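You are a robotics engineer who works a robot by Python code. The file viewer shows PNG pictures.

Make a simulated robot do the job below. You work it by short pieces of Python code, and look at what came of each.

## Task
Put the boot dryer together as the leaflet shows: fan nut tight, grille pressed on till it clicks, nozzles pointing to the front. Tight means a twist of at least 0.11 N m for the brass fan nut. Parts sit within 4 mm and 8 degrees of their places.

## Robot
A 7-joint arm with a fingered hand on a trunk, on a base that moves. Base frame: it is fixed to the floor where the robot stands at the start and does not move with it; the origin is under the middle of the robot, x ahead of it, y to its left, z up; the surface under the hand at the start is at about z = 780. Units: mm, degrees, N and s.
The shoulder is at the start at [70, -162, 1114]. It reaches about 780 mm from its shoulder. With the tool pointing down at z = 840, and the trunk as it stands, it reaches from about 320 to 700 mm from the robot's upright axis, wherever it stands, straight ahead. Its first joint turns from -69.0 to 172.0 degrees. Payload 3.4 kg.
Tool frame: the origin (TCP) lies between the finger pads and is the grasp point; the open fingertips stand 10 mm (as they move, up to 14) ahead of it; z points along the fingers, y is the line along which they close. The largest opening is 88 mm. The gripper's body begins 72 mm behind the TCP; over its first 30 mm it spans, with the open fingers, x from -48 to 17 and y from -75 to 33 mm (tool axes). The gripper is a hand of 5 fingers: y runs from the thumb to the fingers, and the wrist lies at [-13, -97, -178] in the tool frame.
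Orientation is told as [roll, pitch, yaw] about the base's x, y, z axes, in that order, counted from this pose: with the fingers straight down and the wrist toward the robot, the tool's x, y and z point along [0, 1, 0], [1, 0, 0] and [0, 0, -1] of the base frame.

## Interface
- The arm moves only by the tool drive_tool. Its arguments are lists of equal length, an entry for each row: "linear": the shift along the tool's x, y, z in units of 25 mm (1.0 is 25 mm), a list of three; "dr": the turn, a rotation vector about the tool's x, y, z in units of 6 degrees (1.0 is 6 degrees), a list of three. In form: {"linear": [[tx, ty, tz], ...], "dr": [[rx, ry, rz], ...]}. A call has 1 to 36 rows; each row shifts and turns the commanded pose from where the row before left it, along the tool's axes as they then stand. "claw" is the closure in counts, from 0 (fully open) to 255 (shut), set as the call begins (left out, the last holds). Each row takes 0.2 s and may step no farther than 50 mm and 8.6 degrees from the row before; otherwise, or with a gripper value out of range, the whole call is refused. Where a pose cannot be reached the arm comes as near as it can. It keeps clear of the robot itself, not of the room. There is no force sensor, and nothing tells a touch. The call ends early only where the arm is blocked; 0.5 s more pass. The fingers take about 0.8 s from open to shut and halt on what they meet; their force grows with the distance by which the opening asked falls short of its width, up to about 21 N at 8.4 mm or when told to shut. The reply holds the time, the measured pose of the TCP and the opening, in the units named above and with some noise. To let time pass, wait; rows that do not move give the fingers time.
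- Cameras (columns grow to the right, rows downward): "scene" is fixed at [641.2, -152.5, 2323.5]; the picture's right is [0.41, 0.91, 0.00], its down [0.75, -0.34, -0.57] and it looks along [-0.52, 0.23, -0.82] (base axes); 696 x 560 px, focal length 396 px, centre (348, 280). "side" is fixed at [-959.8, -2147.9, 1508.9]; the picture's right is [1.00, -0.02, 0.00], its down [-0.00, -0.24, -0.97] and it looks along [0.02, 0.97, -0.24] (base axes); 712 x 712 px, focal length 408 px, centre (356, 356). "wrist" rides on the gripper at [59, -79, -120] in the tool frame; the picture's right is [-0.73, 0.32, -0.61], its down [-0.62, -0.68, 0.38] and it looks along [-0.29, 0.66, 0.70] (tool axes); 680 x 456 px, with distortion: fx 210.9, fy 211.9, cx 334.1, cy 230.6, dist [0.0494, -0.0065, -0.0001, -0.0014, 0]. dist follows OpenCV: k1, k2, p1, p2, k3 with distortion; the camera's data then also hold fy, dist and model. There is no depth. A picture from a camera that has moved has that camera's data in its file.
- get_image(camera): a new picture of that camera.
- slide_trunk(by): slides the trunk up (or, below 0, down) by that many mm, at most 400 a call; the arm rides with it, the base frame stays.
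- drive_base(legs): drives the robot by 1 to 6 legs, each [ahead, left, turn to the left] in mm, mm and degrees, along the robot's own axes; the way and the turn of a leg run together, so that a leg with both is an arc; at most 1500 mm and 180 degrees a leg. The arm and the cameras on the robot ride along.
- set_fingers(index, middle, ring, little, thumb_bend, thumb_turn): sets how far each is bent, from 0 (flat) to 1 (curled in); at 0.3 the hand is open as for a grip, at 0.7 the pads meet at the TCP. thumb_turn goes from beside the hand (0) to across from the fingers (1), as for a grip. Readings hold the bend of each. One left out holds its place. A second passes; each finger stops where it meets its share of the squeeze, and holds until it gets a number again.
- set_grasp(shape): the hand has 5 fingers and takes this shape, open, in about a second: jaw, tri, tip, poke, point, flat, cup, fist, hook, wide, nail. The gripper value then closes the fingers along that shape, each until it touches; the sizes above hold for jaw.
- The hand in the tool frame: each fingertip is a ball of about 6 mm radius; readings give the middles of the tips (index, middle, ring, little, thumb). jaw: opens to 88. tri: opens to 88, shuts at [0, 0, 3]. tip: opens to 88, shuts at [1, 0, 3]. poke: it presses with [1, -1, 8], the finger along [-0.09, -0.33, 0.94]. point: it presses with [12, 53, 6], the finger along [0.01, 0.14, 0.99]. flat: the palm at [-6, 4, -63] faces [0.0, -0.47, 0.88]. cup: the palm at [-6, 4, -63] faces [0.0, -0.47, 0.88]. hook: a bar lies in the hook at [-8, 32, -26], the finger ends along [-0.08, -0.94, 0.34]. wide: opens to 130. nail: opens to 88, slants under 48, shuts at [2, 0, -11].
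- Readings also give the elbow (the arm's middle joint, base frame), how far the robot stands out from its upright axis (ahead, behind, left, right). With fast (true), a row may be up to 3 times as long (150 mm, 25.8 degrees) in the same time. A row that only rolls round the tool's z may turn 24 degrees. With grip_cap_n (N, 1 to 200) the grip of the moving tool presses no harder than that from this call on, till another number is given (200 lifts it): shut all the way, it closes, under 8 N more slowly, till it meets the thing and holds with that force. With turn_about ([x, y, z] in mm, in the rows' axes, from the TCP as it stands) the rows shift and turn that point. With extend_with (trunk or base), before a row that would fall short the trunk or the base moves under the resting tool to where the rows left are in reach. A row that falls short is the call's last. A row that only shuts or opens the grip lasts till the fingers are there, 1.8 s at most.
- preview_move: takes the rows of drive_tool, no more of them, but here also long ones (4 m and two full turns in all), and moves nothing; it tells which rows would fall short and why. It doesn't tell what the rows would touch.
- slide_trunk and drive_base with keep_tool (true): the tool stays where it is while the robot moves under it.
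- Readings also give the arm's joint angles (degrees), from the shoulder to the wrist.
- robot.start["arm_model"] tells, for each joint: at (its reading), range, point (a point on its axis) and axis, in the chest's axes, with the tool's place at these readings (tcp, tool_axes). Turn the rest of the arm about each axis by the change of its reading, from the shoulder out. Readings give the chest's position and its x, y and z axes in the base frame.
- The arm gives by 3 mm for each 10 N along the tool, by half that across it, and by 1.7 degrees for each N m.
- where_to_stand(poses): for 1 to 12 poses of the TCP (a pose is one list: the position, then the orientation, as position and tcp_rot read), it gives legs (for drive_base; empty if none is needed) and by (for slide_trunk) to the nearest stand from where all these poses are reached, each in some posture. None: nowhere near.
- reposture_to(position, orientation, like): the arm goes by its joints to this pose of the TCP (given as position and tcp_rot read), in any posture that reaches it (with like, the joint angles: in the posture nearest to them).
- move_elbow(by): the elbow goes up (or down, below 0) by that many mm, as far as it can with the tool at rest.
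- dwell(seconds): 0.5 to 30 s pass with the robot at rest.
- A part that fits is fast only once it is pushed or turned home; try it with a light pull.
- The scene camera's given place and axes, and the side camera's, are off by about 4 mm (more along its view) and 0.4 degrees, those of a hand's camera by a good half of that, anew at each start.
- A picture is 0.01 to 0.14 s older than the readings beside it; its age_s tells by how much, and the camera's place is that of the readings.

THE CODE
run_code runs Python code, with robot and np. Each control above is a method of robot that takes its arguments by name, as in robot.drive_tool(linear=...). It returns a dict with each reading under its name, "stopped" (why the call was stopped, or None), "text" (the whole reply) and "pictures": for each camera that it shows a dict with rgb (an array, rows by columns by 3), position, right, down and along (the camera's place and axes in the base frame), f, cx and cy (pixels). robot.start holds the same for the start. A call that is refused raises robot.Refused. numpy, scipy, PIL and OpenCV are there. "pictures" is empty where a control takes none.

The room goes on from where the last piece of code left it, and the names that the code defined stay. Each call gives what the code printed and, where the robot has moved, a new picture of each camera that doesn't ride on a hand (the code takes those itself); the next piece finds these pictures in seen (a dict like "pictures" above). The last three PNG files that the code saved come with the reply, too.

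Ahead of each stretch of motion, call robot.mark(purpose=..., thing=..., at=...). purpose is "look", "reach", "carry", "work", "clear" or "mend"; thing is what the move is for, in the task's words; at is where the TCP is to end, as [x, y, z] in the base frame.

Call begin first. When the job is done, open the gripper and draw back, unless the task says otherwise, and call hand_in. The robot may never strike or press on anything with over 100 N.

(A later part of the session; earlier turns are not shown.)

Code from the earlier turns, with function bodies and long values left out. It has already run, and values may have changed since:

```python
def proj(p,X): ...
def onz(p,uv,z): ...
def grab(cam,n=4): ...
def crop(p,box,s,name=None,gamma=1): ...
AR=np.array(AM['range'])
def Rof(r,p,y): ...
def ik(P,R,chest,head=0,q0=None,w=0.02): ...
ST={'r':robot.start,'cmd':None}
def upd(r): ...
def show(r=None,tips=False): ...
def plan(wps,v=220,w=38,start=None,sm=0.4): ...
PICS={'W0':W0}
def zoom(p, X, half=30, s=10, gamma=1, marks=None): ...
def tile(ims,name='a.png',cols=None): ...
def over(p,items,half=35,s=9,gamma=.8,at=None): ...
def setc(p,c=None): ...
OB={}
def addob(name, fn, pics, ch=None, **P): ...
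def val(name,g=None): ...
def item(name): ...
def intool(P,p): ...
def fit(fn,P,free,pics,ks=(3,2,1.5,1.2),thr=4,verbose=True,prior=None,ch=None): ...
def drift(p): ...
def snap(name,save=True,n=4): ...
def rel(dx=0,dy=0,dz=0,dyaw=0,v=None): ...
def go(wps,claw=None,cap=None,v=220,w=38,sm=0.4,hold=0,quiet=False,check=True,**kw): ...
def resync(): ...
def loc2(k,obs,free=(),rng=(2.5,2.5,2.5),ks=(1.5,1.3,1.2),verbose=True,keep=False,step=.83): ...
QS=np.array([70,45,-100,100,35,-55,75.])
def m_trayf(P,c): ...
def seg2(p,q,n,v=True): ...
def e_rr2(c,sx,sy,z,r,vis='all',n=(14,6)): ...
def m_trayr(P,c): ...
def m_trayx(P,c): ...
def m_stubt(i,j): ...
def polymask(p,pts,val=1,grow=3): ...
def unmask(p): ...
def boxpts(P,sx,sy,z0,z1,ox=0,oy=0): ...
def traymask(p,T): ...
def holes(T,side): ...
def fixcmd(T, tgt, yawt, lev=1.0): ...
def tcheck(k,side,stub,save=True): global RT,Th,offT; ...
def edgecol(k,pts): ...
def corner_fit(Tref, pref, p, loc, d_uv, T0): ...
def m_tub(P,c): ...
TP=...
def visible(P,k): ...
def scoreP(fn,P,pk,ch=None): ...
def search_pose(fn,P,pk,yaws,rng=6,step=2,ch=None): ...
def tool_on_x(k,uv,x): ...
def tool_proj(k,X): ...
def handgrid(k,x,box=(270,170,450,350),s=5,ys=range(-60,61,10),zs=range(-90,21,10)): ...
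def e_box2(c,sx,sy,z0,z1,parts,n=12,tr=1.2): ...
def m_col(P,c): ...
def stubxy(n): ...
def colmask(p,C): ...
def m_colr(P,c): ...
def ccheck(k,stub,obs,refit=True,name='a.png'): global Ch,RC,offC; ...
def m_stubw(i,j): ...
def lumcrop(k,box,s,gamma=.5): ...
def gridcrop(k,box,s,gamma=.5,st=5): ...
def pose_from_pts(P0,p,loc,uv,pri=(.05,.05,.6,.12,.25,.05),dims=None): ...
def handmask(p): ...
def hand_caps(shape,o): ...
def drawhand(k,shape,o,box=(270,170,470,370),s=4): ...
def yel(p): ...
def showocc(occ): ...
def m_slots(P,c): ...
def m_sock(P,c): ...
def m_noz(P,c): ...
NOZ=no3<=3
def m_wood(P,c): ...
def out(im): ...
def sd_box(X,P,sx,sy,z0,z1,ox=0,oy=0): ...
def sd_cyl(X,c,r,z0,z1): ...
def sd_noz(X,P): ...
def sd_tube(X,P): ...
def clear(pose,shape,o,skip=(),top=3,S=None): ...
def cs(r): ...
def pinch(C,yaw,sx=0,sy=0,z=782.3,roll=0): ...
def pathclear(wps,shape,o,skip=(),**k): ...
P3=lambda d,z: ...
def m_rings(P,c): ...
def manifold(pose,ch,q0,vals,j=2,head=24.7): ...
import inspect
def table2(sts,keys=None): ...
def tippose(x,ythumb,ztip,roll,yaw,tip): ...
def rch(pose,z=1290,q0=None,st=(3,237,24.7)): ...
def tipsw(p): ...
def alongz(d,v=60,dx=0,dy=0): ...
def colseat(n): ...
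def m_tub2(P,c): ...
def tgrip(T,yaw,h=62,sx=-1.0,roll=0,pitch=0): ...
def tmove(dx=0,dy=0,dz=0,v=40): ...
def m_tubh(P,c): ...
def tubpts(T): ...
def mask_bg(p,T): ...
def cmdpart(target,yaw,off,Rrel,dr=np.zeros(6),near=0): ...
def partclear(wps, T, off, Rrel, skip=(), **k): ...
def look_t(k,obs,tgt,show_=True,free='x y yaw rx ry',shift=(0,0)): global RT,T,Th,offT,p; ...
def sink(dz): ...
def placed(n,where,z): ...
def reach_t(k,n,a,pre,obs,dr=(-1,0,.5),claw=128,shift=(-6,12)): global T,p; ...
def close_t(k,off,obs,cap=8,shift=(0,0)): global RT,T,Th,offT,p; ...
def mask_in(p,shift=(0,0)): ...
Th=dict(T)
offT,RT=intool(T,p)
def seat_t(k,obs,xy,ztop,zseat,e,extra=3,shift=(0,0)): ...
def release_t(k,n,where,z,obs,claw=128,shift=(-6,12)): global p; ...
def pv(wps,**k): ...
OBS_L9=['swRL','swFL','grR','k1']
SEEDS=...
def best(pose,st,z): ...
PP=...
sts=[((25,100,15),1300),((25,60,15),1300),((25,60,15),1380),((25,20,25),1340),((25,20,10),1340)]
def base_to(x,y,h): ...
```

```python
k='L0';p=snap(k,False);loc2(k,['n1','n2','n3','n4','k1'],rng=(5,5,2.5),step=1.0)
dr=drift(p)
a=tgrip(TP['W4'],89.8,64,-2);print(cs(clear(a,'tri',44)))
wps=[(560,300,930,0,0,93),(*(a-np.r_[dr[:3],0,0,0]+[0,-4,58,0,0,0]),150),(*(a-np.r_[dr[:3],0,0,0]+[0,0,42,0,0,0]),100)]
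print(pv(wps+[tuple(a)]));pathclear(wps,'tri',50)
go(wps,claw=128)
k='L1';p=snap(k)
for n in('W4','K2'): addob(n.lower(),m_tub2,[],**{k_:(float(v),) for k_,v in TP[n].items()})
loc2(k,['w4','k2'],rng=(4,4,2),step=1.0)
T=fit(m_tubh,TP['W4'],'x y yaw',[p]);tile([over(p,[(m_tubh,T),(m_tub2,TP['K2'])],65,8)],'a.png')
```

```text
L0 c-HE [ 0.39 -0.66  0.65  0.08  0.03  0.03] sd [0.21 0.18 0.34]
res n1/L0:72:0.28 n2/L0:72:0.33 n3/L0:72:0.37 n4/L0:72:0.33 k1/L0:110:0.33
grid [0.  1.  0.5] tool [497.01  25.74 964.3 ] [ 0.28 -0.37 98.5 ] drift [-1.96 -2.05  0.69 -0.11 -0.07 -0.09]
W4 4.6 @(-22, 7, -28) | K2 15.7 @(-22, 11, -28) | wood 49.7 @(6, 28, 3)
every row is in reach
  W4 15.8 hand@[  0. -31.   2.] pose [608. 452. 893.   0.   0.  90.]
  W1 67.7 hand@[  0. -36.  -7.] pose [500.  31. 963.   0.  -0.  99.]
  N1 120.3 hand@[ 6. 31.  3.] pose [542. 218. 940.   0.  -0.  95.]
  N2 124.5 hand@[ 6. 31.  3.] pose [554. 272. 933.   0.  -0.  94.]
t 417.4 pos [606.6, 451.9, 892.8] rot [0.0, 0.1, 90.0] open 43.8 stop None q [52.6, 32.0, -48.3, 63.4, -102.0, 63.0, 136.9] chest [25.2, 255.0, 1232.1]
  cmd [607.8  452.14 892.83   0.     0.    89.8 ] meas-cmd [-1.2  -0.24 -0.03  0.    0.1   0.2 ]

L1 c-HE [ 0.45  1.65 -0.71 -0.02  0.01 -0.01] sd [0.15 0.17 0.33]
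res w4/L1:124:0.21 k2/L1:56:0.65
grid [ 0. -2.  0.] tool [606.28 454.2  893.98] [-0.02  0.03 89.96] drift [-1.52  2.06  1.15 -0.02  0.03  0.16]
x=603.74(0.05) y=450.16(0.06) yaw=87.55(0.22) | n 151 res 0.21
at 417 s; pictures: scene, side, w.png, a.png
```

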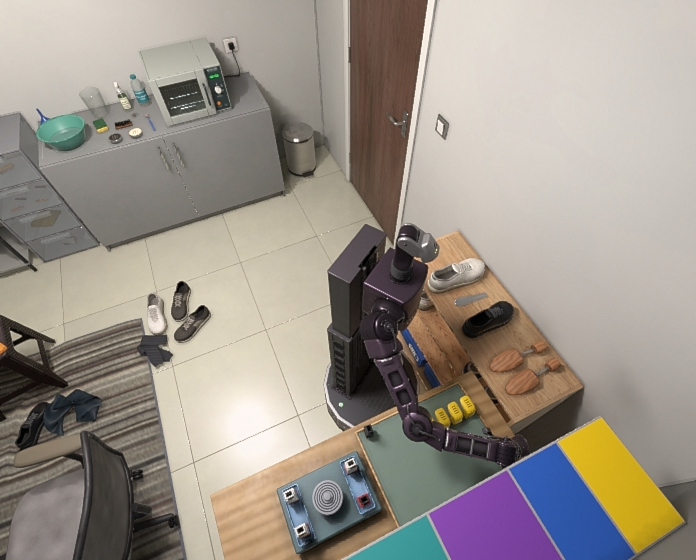

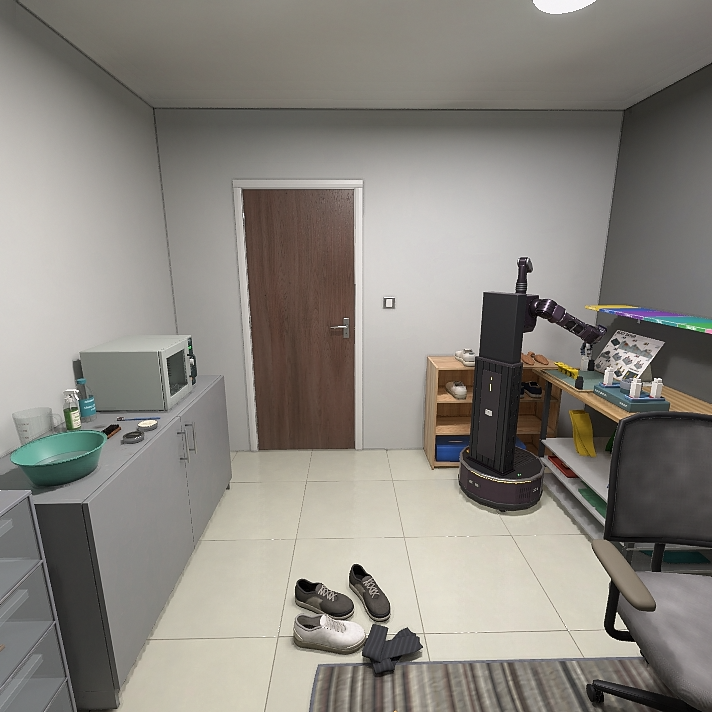

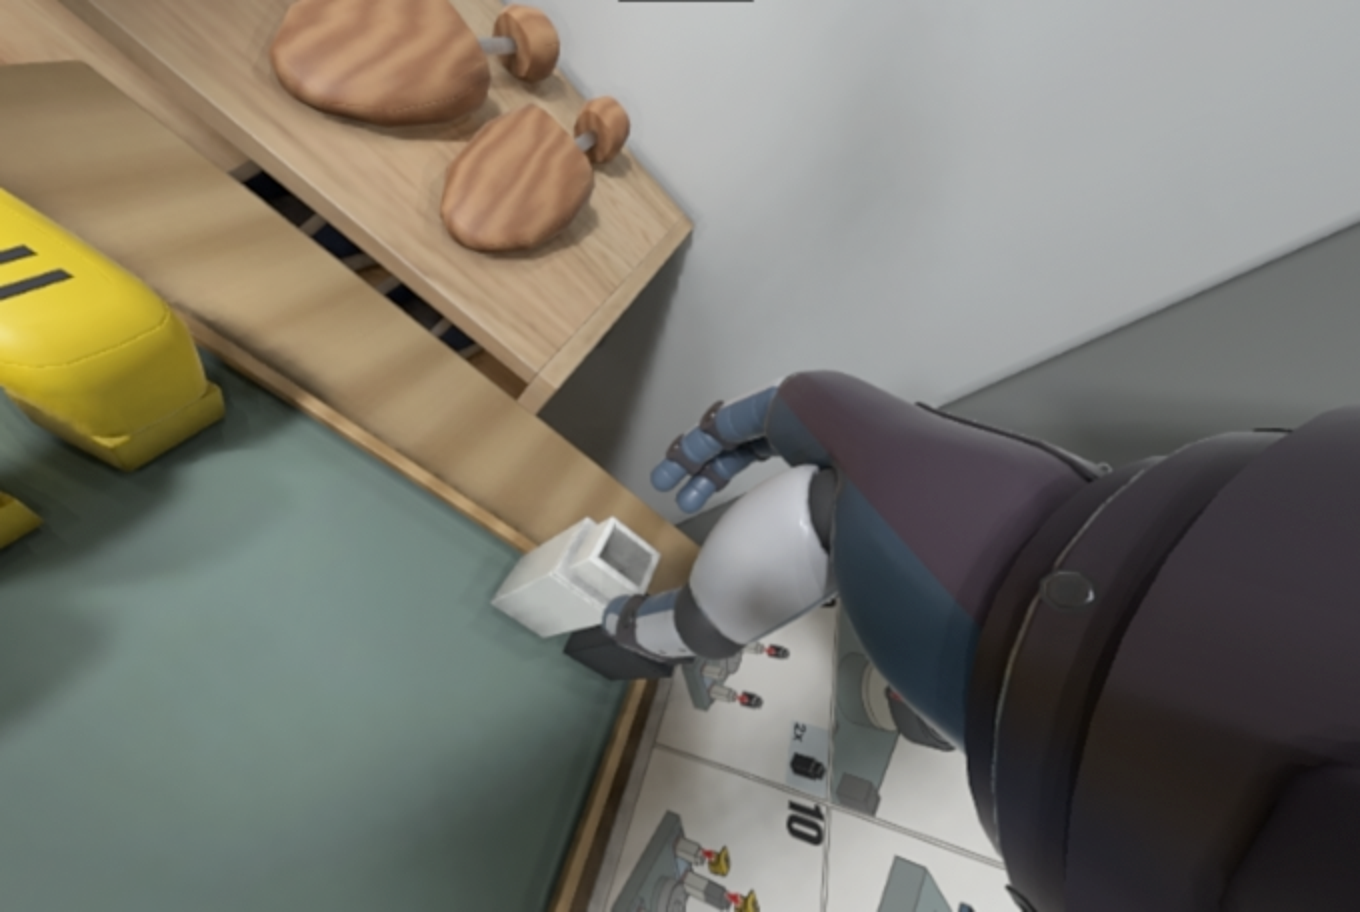

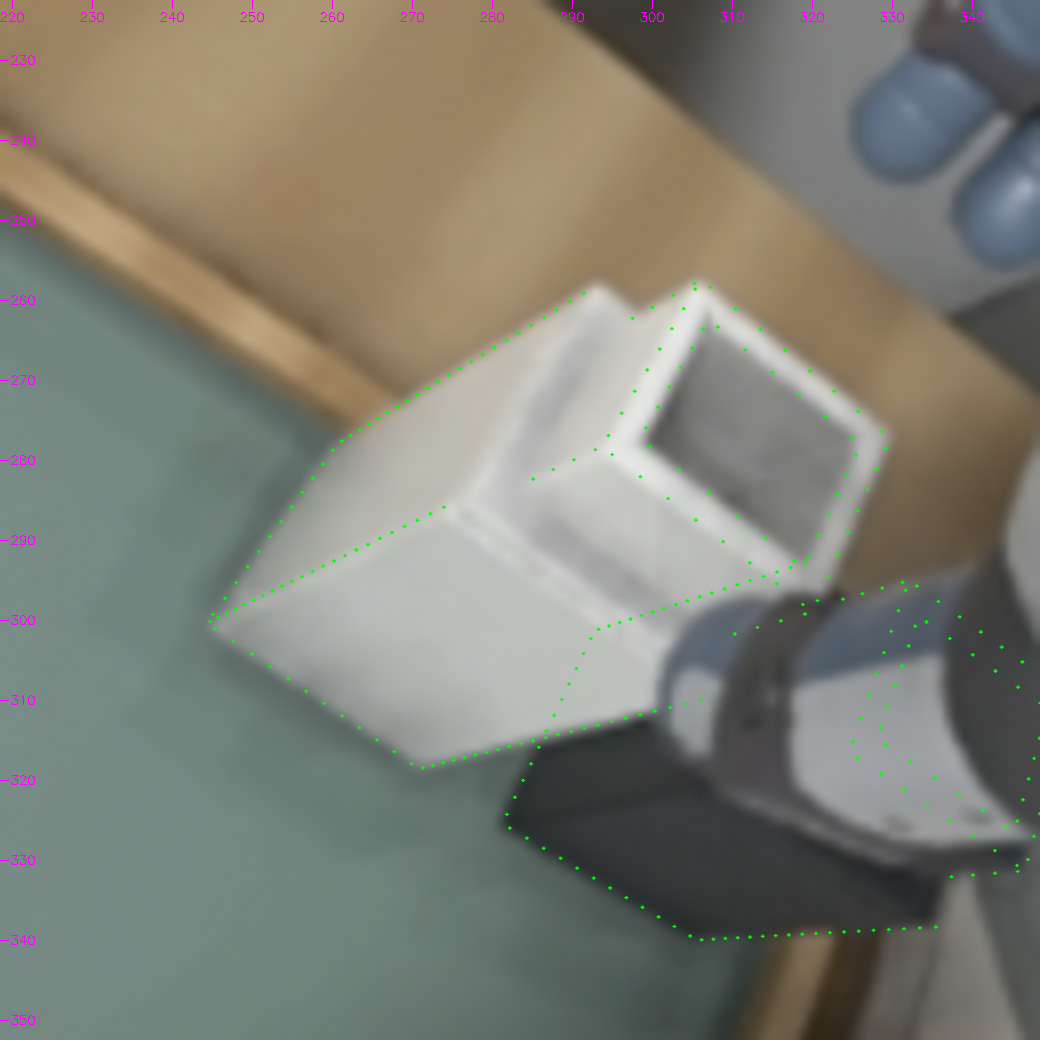

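```python
dr=drift(p);TP['W4'].update(x=T['x'],y=T['y'],yaw=88.6)
a=tgrip(TP['W4'],88.6,64,-2);a[1]+=.5;a[:3]-=dr[:3]
go([(*(a+[0,0,22,0,0,0]),80),(*a,70)],quiet=True);show()
k='L2';p=snap(k,False);loc2(k,['w4']);mask_in(p,(-6,12));T=fit(m_tubh,{**TP['W4'],'rx':0,'ry':0},'x y yaw',[p],ks=(2.5,1.5,1.2));off,Rr=intool(T,p);print(off)
if abs(off[1]+.7)<1.0: off[1]=-.1
close_t('L3',off,None);print(intool(fit(m_tubh,T,'x y z yaw rx ry',[p]),p)[0])
hv=cmdpart([*stubxy('RL'),868.8+5],0,offT,RT,np.array([-1.8,-1,.7,0,0,0]));print(hv)
c=ST['cmd']
wps=[rel(-1,-2,25,0,80),(c[0]-10,c[1]-50,915,0,0,84,170),(570,150,955,0,0,36),(*(hv+[2,28,26,0,0,3]),150),(*(hv+[0,1,12,0,0,0]),90),(*hv,60)]
print(pv(wps));partclear(wps,Th,offT,RT,('W4',));pathclear(wps,'tri',27,('W4',))
```

```text
t 418.7 pos [607.1, 448.0, 849.5] rot [0.4, 0.1, 88.5] open 43.8 stop None q [49.6, 29.8, -48.3, 57.6, -101.7, 58.4, 132.6] chest [25.2, 255.1, 1232.2]
  cmd [607.27 448.55 850.37   0.     0.    88.6 ] meas-cmd [-0.17 -0.55 -0.87  0.4   0.1  -0.1 ]

L2 c-HE [ 0.78  2.32 -0.86 -0.02  0.   -0.  ] sd [0.16 0.26 0.47]
res w4/L2:56:0.16
grid [ 0.82 -1.67 -2.5 ] tool [605.85 450.32 851.64] [ 0.42  0.07 88.48] drift [-1.42  1.77  1.27  0.42  0.07 -0.12]
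x=603.71(0.05) y=450.14(0.08) yaw=87.54(0.20) | n 111 res 0.20
[ 1.67 -0.16 64.13]
t 421.0 pos [607.3, 447.9, 849.8] rot [0.4, 0.1, 88.5] open 22.3 stop None q [49.6, 29.9, -48.3, 57.7, -101.8, 58.4, 132.7] chest [25.2, 255.0, 1232.1]
  cmd [607.27 448.55 850.37   0.     0.    88.6 ] meas-cmd [ 0.03 -0.65 -0.57  0.4   0.1  -0.1 ]
  tips [[6.7, 17.3, 2.9], [-7.5, 17.1, 2.9], [-21.4, -5.6, -53.0], [-29.9, -6.6, -58.7], [0.2, -18.8, 2.7]] bend [0.6, 0.6, 1.0, 1.0, 0.59, 1.0]
x=603.14(0.07) y=449.41(0.08) yaw=86.87(0.15) rx=-0.42(0.09) ry=0.44(0.06) | n 116 res 0.16
off [ 2.44 -0.75 64.42]
x=602.90(0.11) y=449.08(0.16) z=788.70(0.44) yaw=86.76(0.17) rx=0.01(0.17) ry=0.24(0.10) | n 117 res 0.17
[ 2.67 -1.09 63.24]
[546.27 -61.63 937.53  -0.04  -0.36   1.59]
would fall short: row 10, 11, 12, 14 (row 10: joint 6, 7 at its end (1 is at the shoulder); short by 19.0 mm and 4.0 degrees; another posture of the arm reaches the last 
  part: wood -0.1 @[607. 448. 851.] | stubs 4.3 @[546. -62. 938.] | K2 10.8 @[607. 448. 851.] | trays 23.6 @[546. -62. 938.]
  K2 11.6 hand@[-9. 20.  3.] pose [607. 448. 852.   0.   0.  89.]
  W1 54.8 hand@[  0. -33. -14.] pose [546. -62. 938.  -0.  -0.   2.]
  N1 146.1 hand@[  0. -20.   2.] pose [584. 276. 935.   0.   0.  60.]
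  leaflet 172.2 hand@[ -8.  46. -31.] pose [571. 162. 952.  -0.  -0.  39.]
at 421 s; pictures: scene, side, a.png
```

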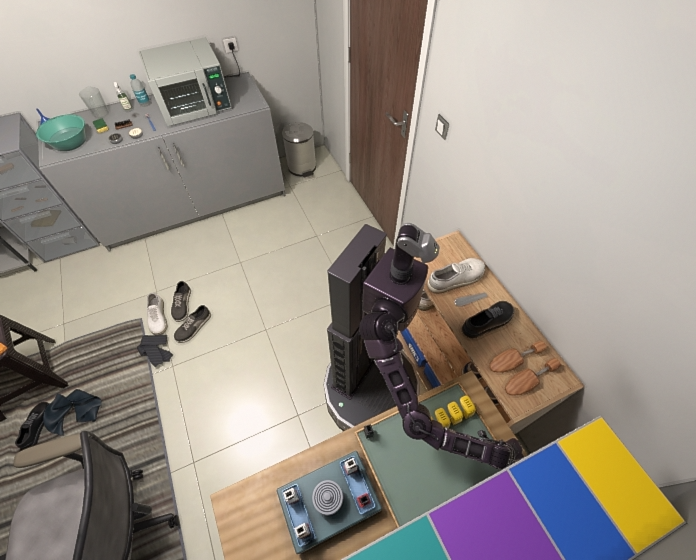

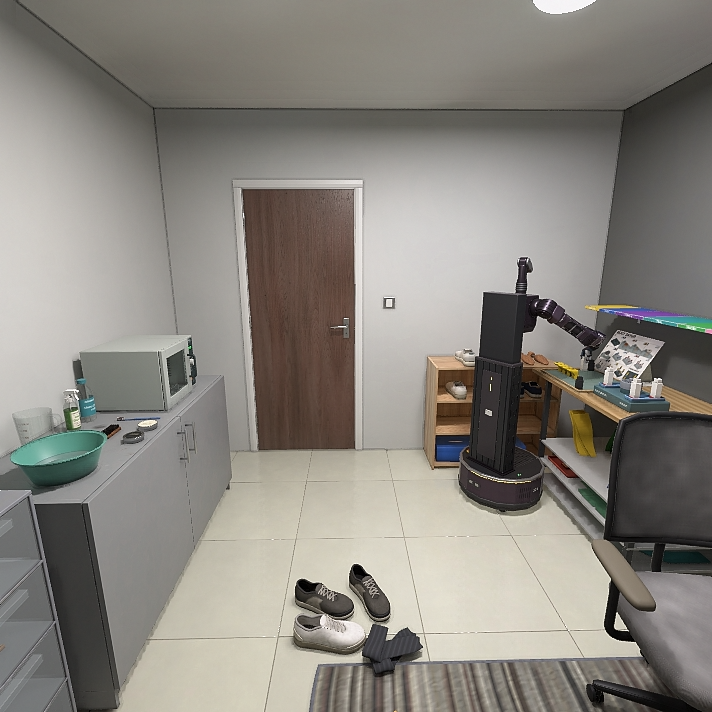

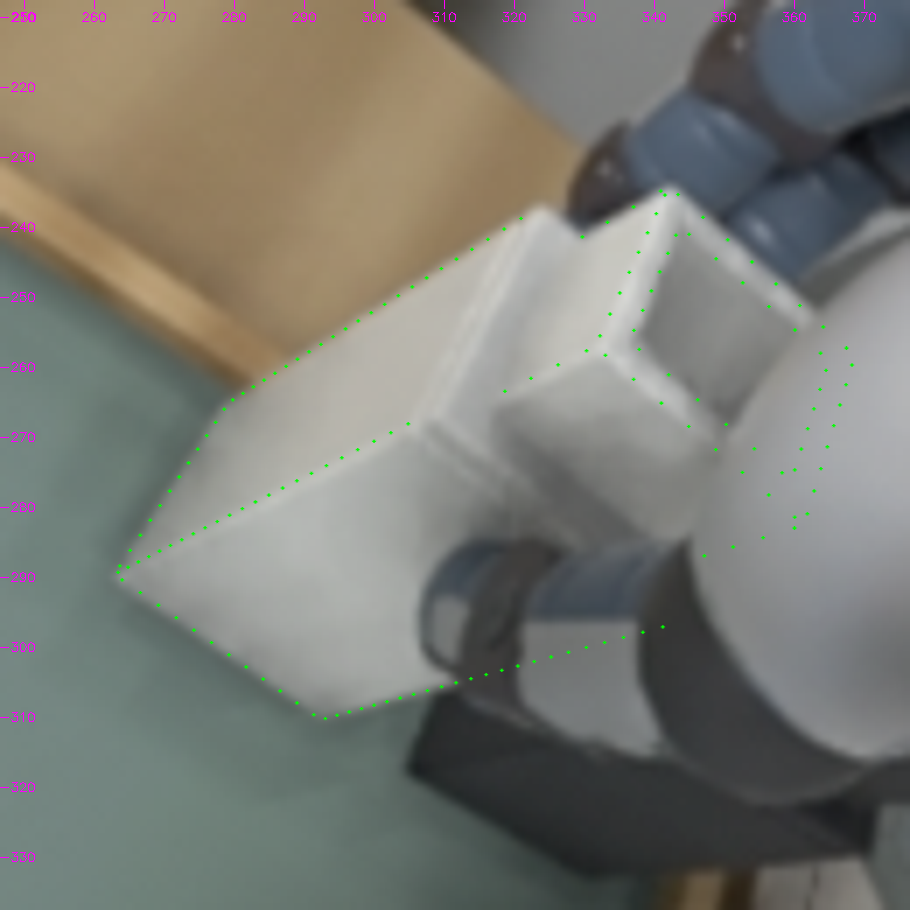

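```python
hv[5]=.8
head=[rel(-1,-2,25,0,80),(c[0]-10,c[1]-50,912,0,0,88,170)]
tail=[(*(hv+[0,1,12,0,0,0]),90),(*hv,60)]
cands=[[(565,150,950,0,0,70),(*(hv+[2,30,26,0,0,25]),150)],
[(565,150,950,0,0,55),(*(hv+[2,28,26,0,0,10]),150)],
[(560,120,950,0,0,80),(*(hv+[2,25,28,0,0,35]),150)],
[(575,180,930,0,0,60),(*(hv+[4,50,26,0,0,15]),150)],
]
for i,m in enumerate(cands): print(i,pv(head+m+tail,v=200),len(plan(head+m+tail,v=200,w=38,sm=.4)))
```

```text
0 every row is in reach 24
1 every row is in reach 22
2 every row is in reach 25
3 every row is in reach 23
at 421 s; pictures: scene, side
```

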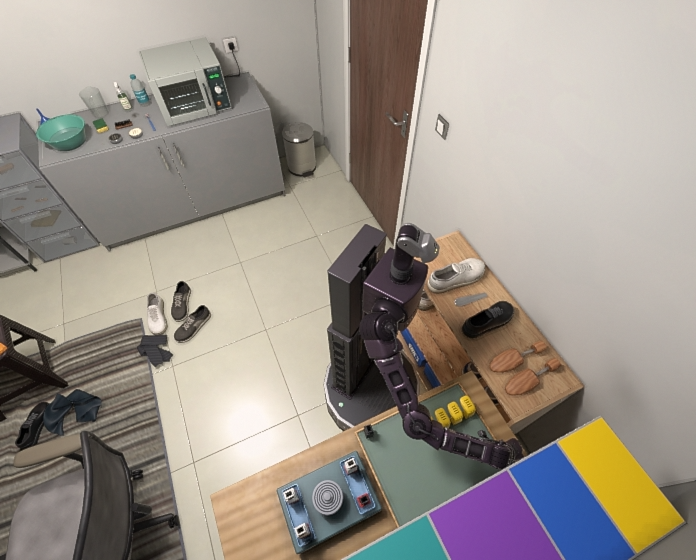

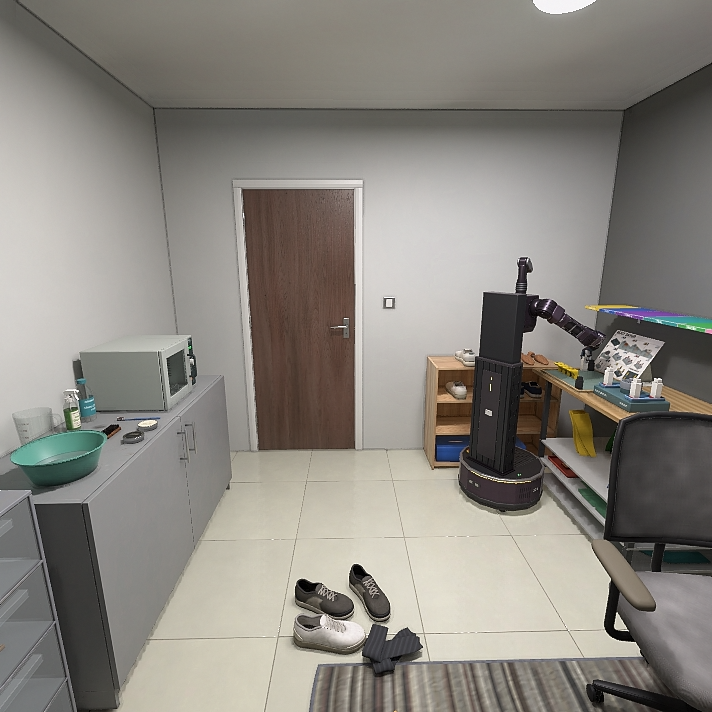

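```python
wps=head+[(565,150,950,0,0,62),(*(hv+[2,30,26,0,0,16]),150)]+tail
partclear(wps,Th,offT,RT,('W4',));pathclear(wps,'tri',27,('W4',))
robot.mark(purpose='carry',thing='white tube',at=[546,-62,938])
go(wps,v=200)
p=snap('L4')
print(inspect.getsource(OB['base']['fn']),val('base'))
e=look_t('L4',['grR','base'],[*stubxy('RL'),868.8])
tile([over(p,[(m_tubh,T)],65,7),over(p,[item('swRL')],38,12,.55)],'a.png')
```

```text
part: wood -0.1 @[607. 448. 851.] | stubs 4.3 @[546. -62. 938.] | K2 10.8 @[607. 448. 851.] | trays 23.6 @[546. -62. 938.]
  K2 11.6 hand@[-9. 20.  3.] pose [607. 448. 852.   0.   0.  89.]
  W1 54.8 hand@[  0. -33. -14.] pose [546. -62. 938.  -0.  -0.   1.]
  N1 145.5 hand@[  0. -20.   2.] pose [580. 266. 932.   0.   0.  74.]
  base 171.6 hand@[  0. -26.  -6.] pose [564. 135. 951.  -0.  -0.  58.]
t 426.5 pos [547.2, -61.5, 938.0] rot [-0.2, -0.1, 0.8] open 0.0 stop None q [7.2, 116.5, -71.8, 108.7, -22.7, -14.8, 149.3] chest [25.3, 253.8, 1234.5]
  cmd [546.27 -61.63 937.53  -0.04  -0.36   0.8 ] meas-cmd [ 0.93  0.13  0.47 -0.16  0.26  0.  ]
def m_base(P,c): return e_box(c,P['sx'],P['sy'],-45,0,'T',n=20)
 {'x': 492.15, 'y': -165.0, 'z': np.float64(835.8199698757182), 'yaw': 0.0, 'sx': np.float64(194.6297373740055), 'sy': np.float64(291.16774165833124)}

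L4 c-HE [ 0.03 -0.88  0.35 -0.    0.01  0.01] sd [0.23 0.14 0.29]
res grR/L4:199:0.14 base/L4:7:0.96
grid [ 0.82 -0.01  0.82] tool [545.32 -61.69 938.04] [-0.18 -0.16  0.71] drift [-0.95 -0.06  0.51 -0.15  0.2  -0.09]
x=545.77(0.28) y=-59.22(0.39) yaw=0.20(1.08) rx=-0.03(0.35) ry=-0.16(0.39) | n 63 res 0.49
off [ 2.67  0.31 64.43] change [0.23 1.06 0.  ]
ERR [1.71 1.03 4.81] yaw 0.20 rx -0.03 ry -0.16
at 428 s; pictures: scene, side, w.png, a.png
```

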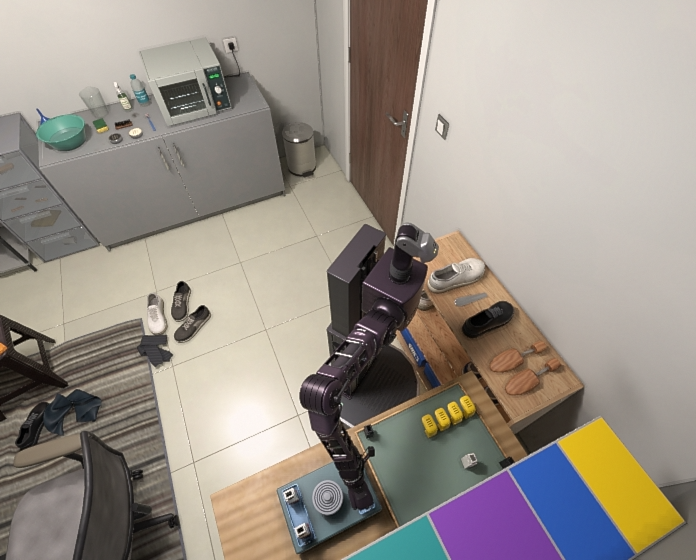

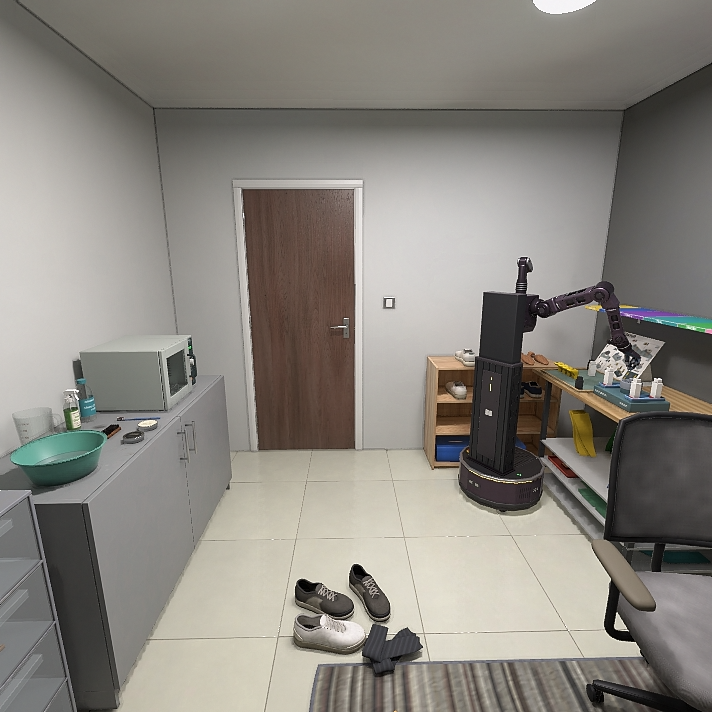

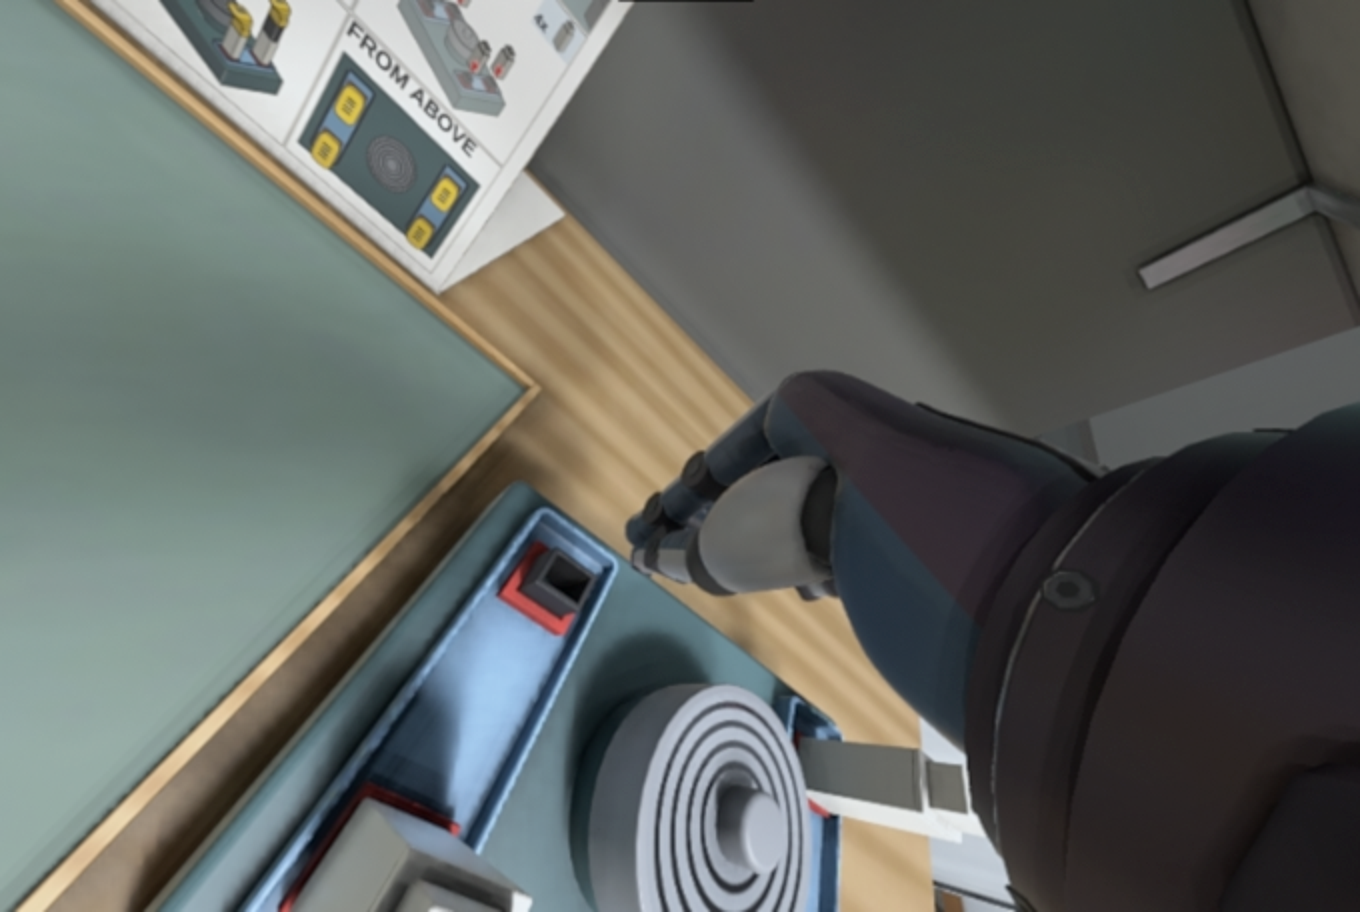

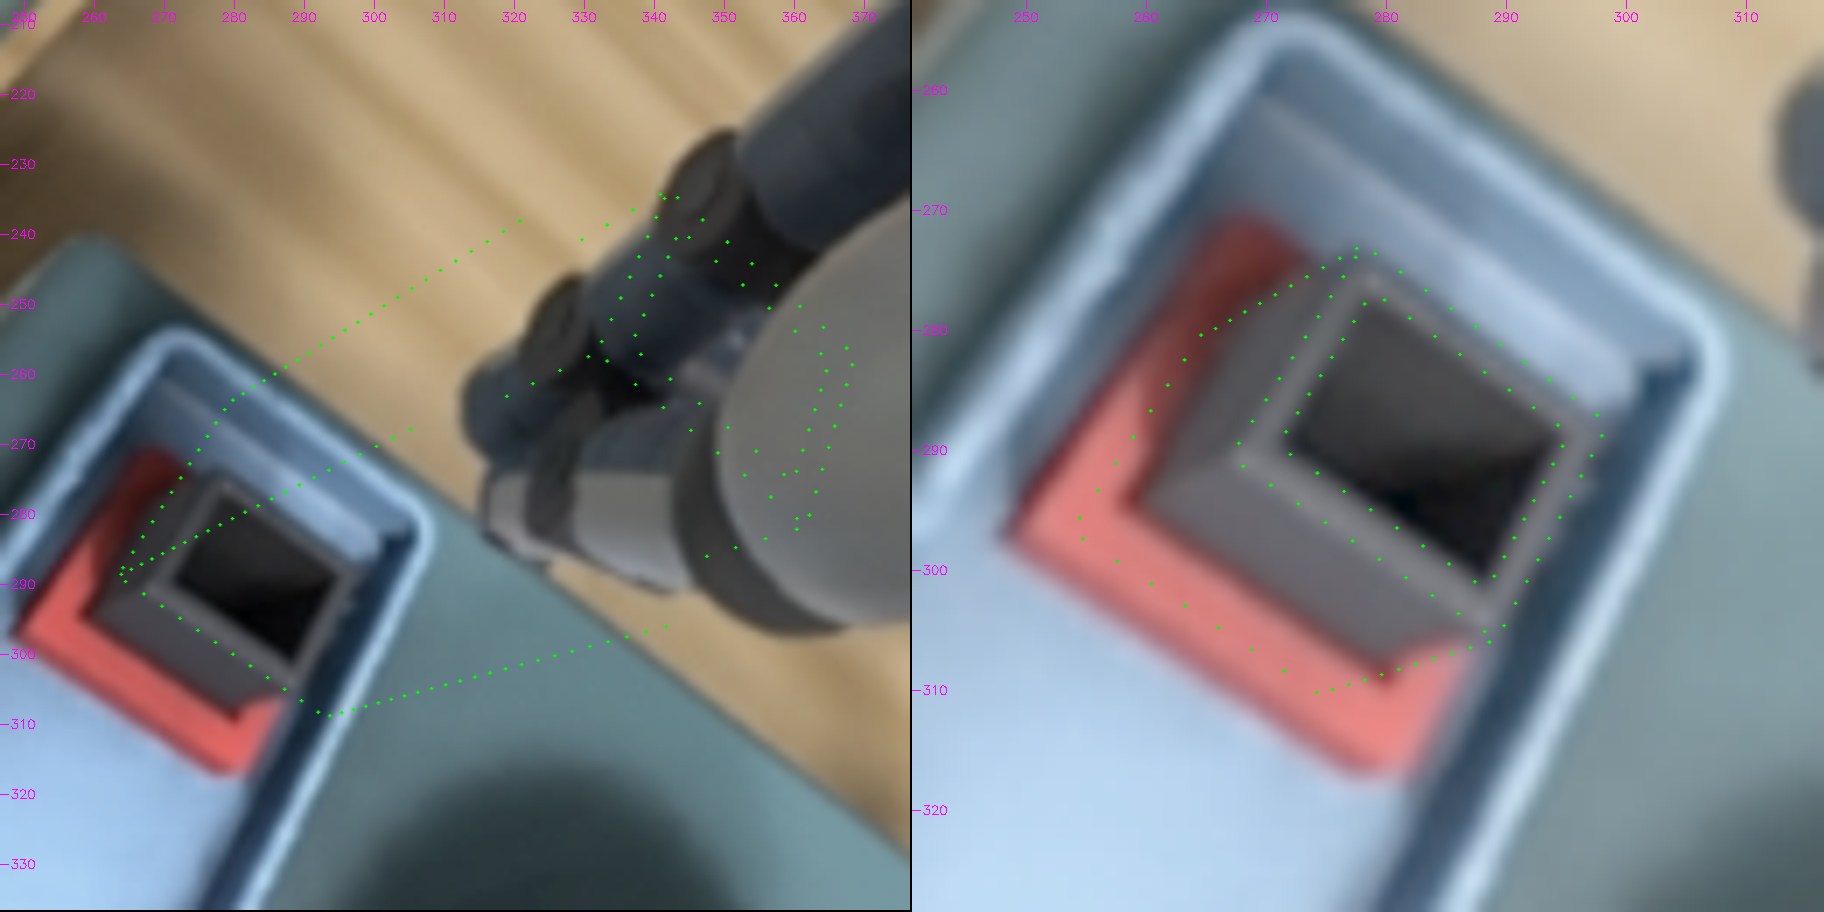

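```python
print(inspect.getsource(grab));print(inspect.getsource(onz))
sc=grab('scene',8);sd=grab('side',8)
tile([np.array(crop(sc,(440,425,530,495),12,gamma=.8)),np.array(crop(sd,(545,340,645,410),8,gamma=.7))],'a.png')
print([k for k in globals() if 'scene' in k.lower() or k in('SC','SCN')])
```

```text
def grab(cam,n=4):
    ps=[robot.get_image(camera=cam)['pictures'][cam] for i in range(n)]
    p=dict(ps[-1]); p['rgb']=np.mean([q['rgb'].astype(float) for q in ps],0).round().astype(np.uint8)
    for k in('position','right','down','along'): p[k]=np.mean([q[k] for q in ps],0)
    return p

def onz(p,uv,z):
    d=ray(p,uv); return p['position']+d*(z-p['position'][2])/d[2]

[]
at 433 s; pictures: none, as the robot has not moved
```

```python
tile([np.array(crop(sc,(440,425,530,495),10,gamma=.8)),np.array(crop(sd,(545,340,645,410),9,gamma=.7))],'a.png')
for z in(787.5,815,878.6): print(z,onz(sc,np.array([470,460.]),z))
print(proj(sc,np.array([[649.5,449.5,787.5],[649.5,449.5,858.5],[443.4,427.1,846],[440.2,-60,941]])))
```

```text
787.5 [567.87 361.05 787.5 ]
815 [569.18 351.85 815.  ]
878.6 [572.22 330.59 878.6 ]
[[504.2  471.66]
 [511.   468.07]
 [469.79 415.49]
 [348.54 469.82]]
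at 433 s; pictures: a.png
```

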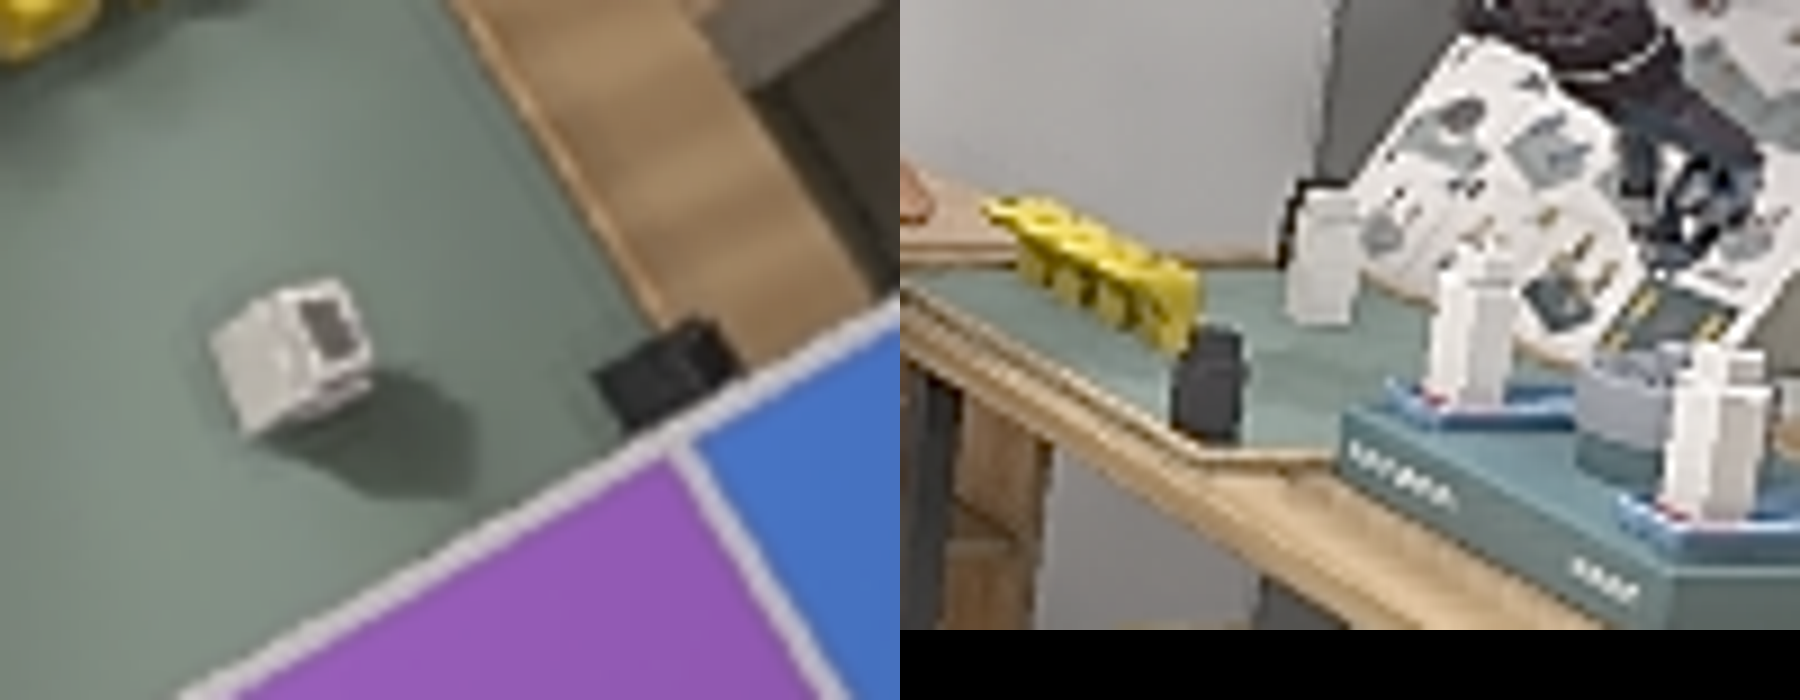

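```python
ref=np.array([[*stubxy('FL'),941.4],[443.4-20,427.1,846],[443.8-20,372.4,846]]);print(proj(sc,ref))
tile([zoom(sc,[350,467],14,20,.8,[ref]),zoom(sc,[462,410],20,14,.8,[ref])],'a.png')
```

```text
[[348.47 469.85]
 [466.71 410.48]
 [454.21 416.78]]
at 433 s; pictures: a.png
```

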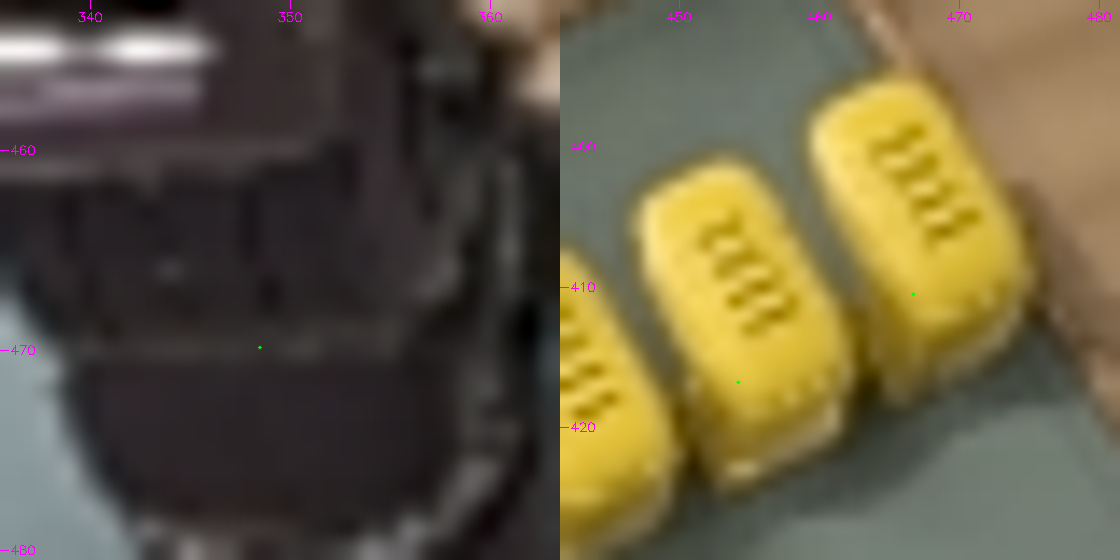

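```python
g=onz(sc,np.array([471.5,463.4]),878.6);print(g)
TP['W4'].update(x=g[0],y=g[1],yaw=88)
a=tgrip(TP['W4'],88,64,-2)
wps=[(556,20,950,0,0,22),(575,200,935,0,0,70),(*(a+[0,-6,55,0,0,0]),140),(*(a+[0,0,46,0,0,0]),90)]
print(pv(wps));pathclear(wps,'tri',44)
robot.mark(purpose='mend',thing='white tube',at=[float(v) for v in a[:3]])
go(wps,claw=128)
k='L5';p=snap(k);setc(p,PICS['L1']['c'].copy());loc2(k,['k2'],rng=(3,3,1.5),step=1.0)
T=search_pose(m_tub2,TP['W4'],[p],[70,76,82,88,94,100],10,2)
T=fit(m_tubh,T,'x y yaw',[p]);tile([over(p,[(m_tubh,T),(m_tub2,TP['K2'])],80,7)],'a.png')
```

```text
[583.17 329.15 878.6 ]
every row is in reach
  W4 17.6 hand@[ 6. 28.  3.] pose [585. 321. 903.   0.   0.  87.]
  W1 50.8 hand@[  0. -37. -14.] pose [547. -59. 938.  -0.  -0.   1.]
  base 140.3 hand@[  0. -28.   2.] pose [565. 103. 943.   0.   0.  44.]
t 441.4 pos [585.5, 329.1, 897.0] rot [0.2, -0.4, 88.0] open 42.5 stop None q [47.3, 57.8, -58.5, 85.6, 93.0, -52.1, -41.2] chest [24.3, 254.5, 1234.5]
  cmd [585.17 329.08 897.52   0.     0.    88.  ] meas-cmd [ 0.33  0.02 -0.52  0.2  -0.4   0.  ]

L5 c-HE [-0.05  0.66 -0.61 -0.02 -0.   -0.  ] sd [0.52 0.56 0.57]
res k2/L5:13:0.95
grid [ 0.  -3.  -1.5] tool [585.17 329.1  898.75] [ 0.15 -0.43 87.87] drift [ 0.    0.02  1.23  0.15 -0.43 -0.13]
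[(665, 88), (662, 82), (611, 76), (585, 94), (558, 70)]
x=586.03(0.04) y=328.53(0.05) yaw=79.79(0.19) | n 151 res 0.18
at 441 s; pictures: scene, side, w.png, a.png
```

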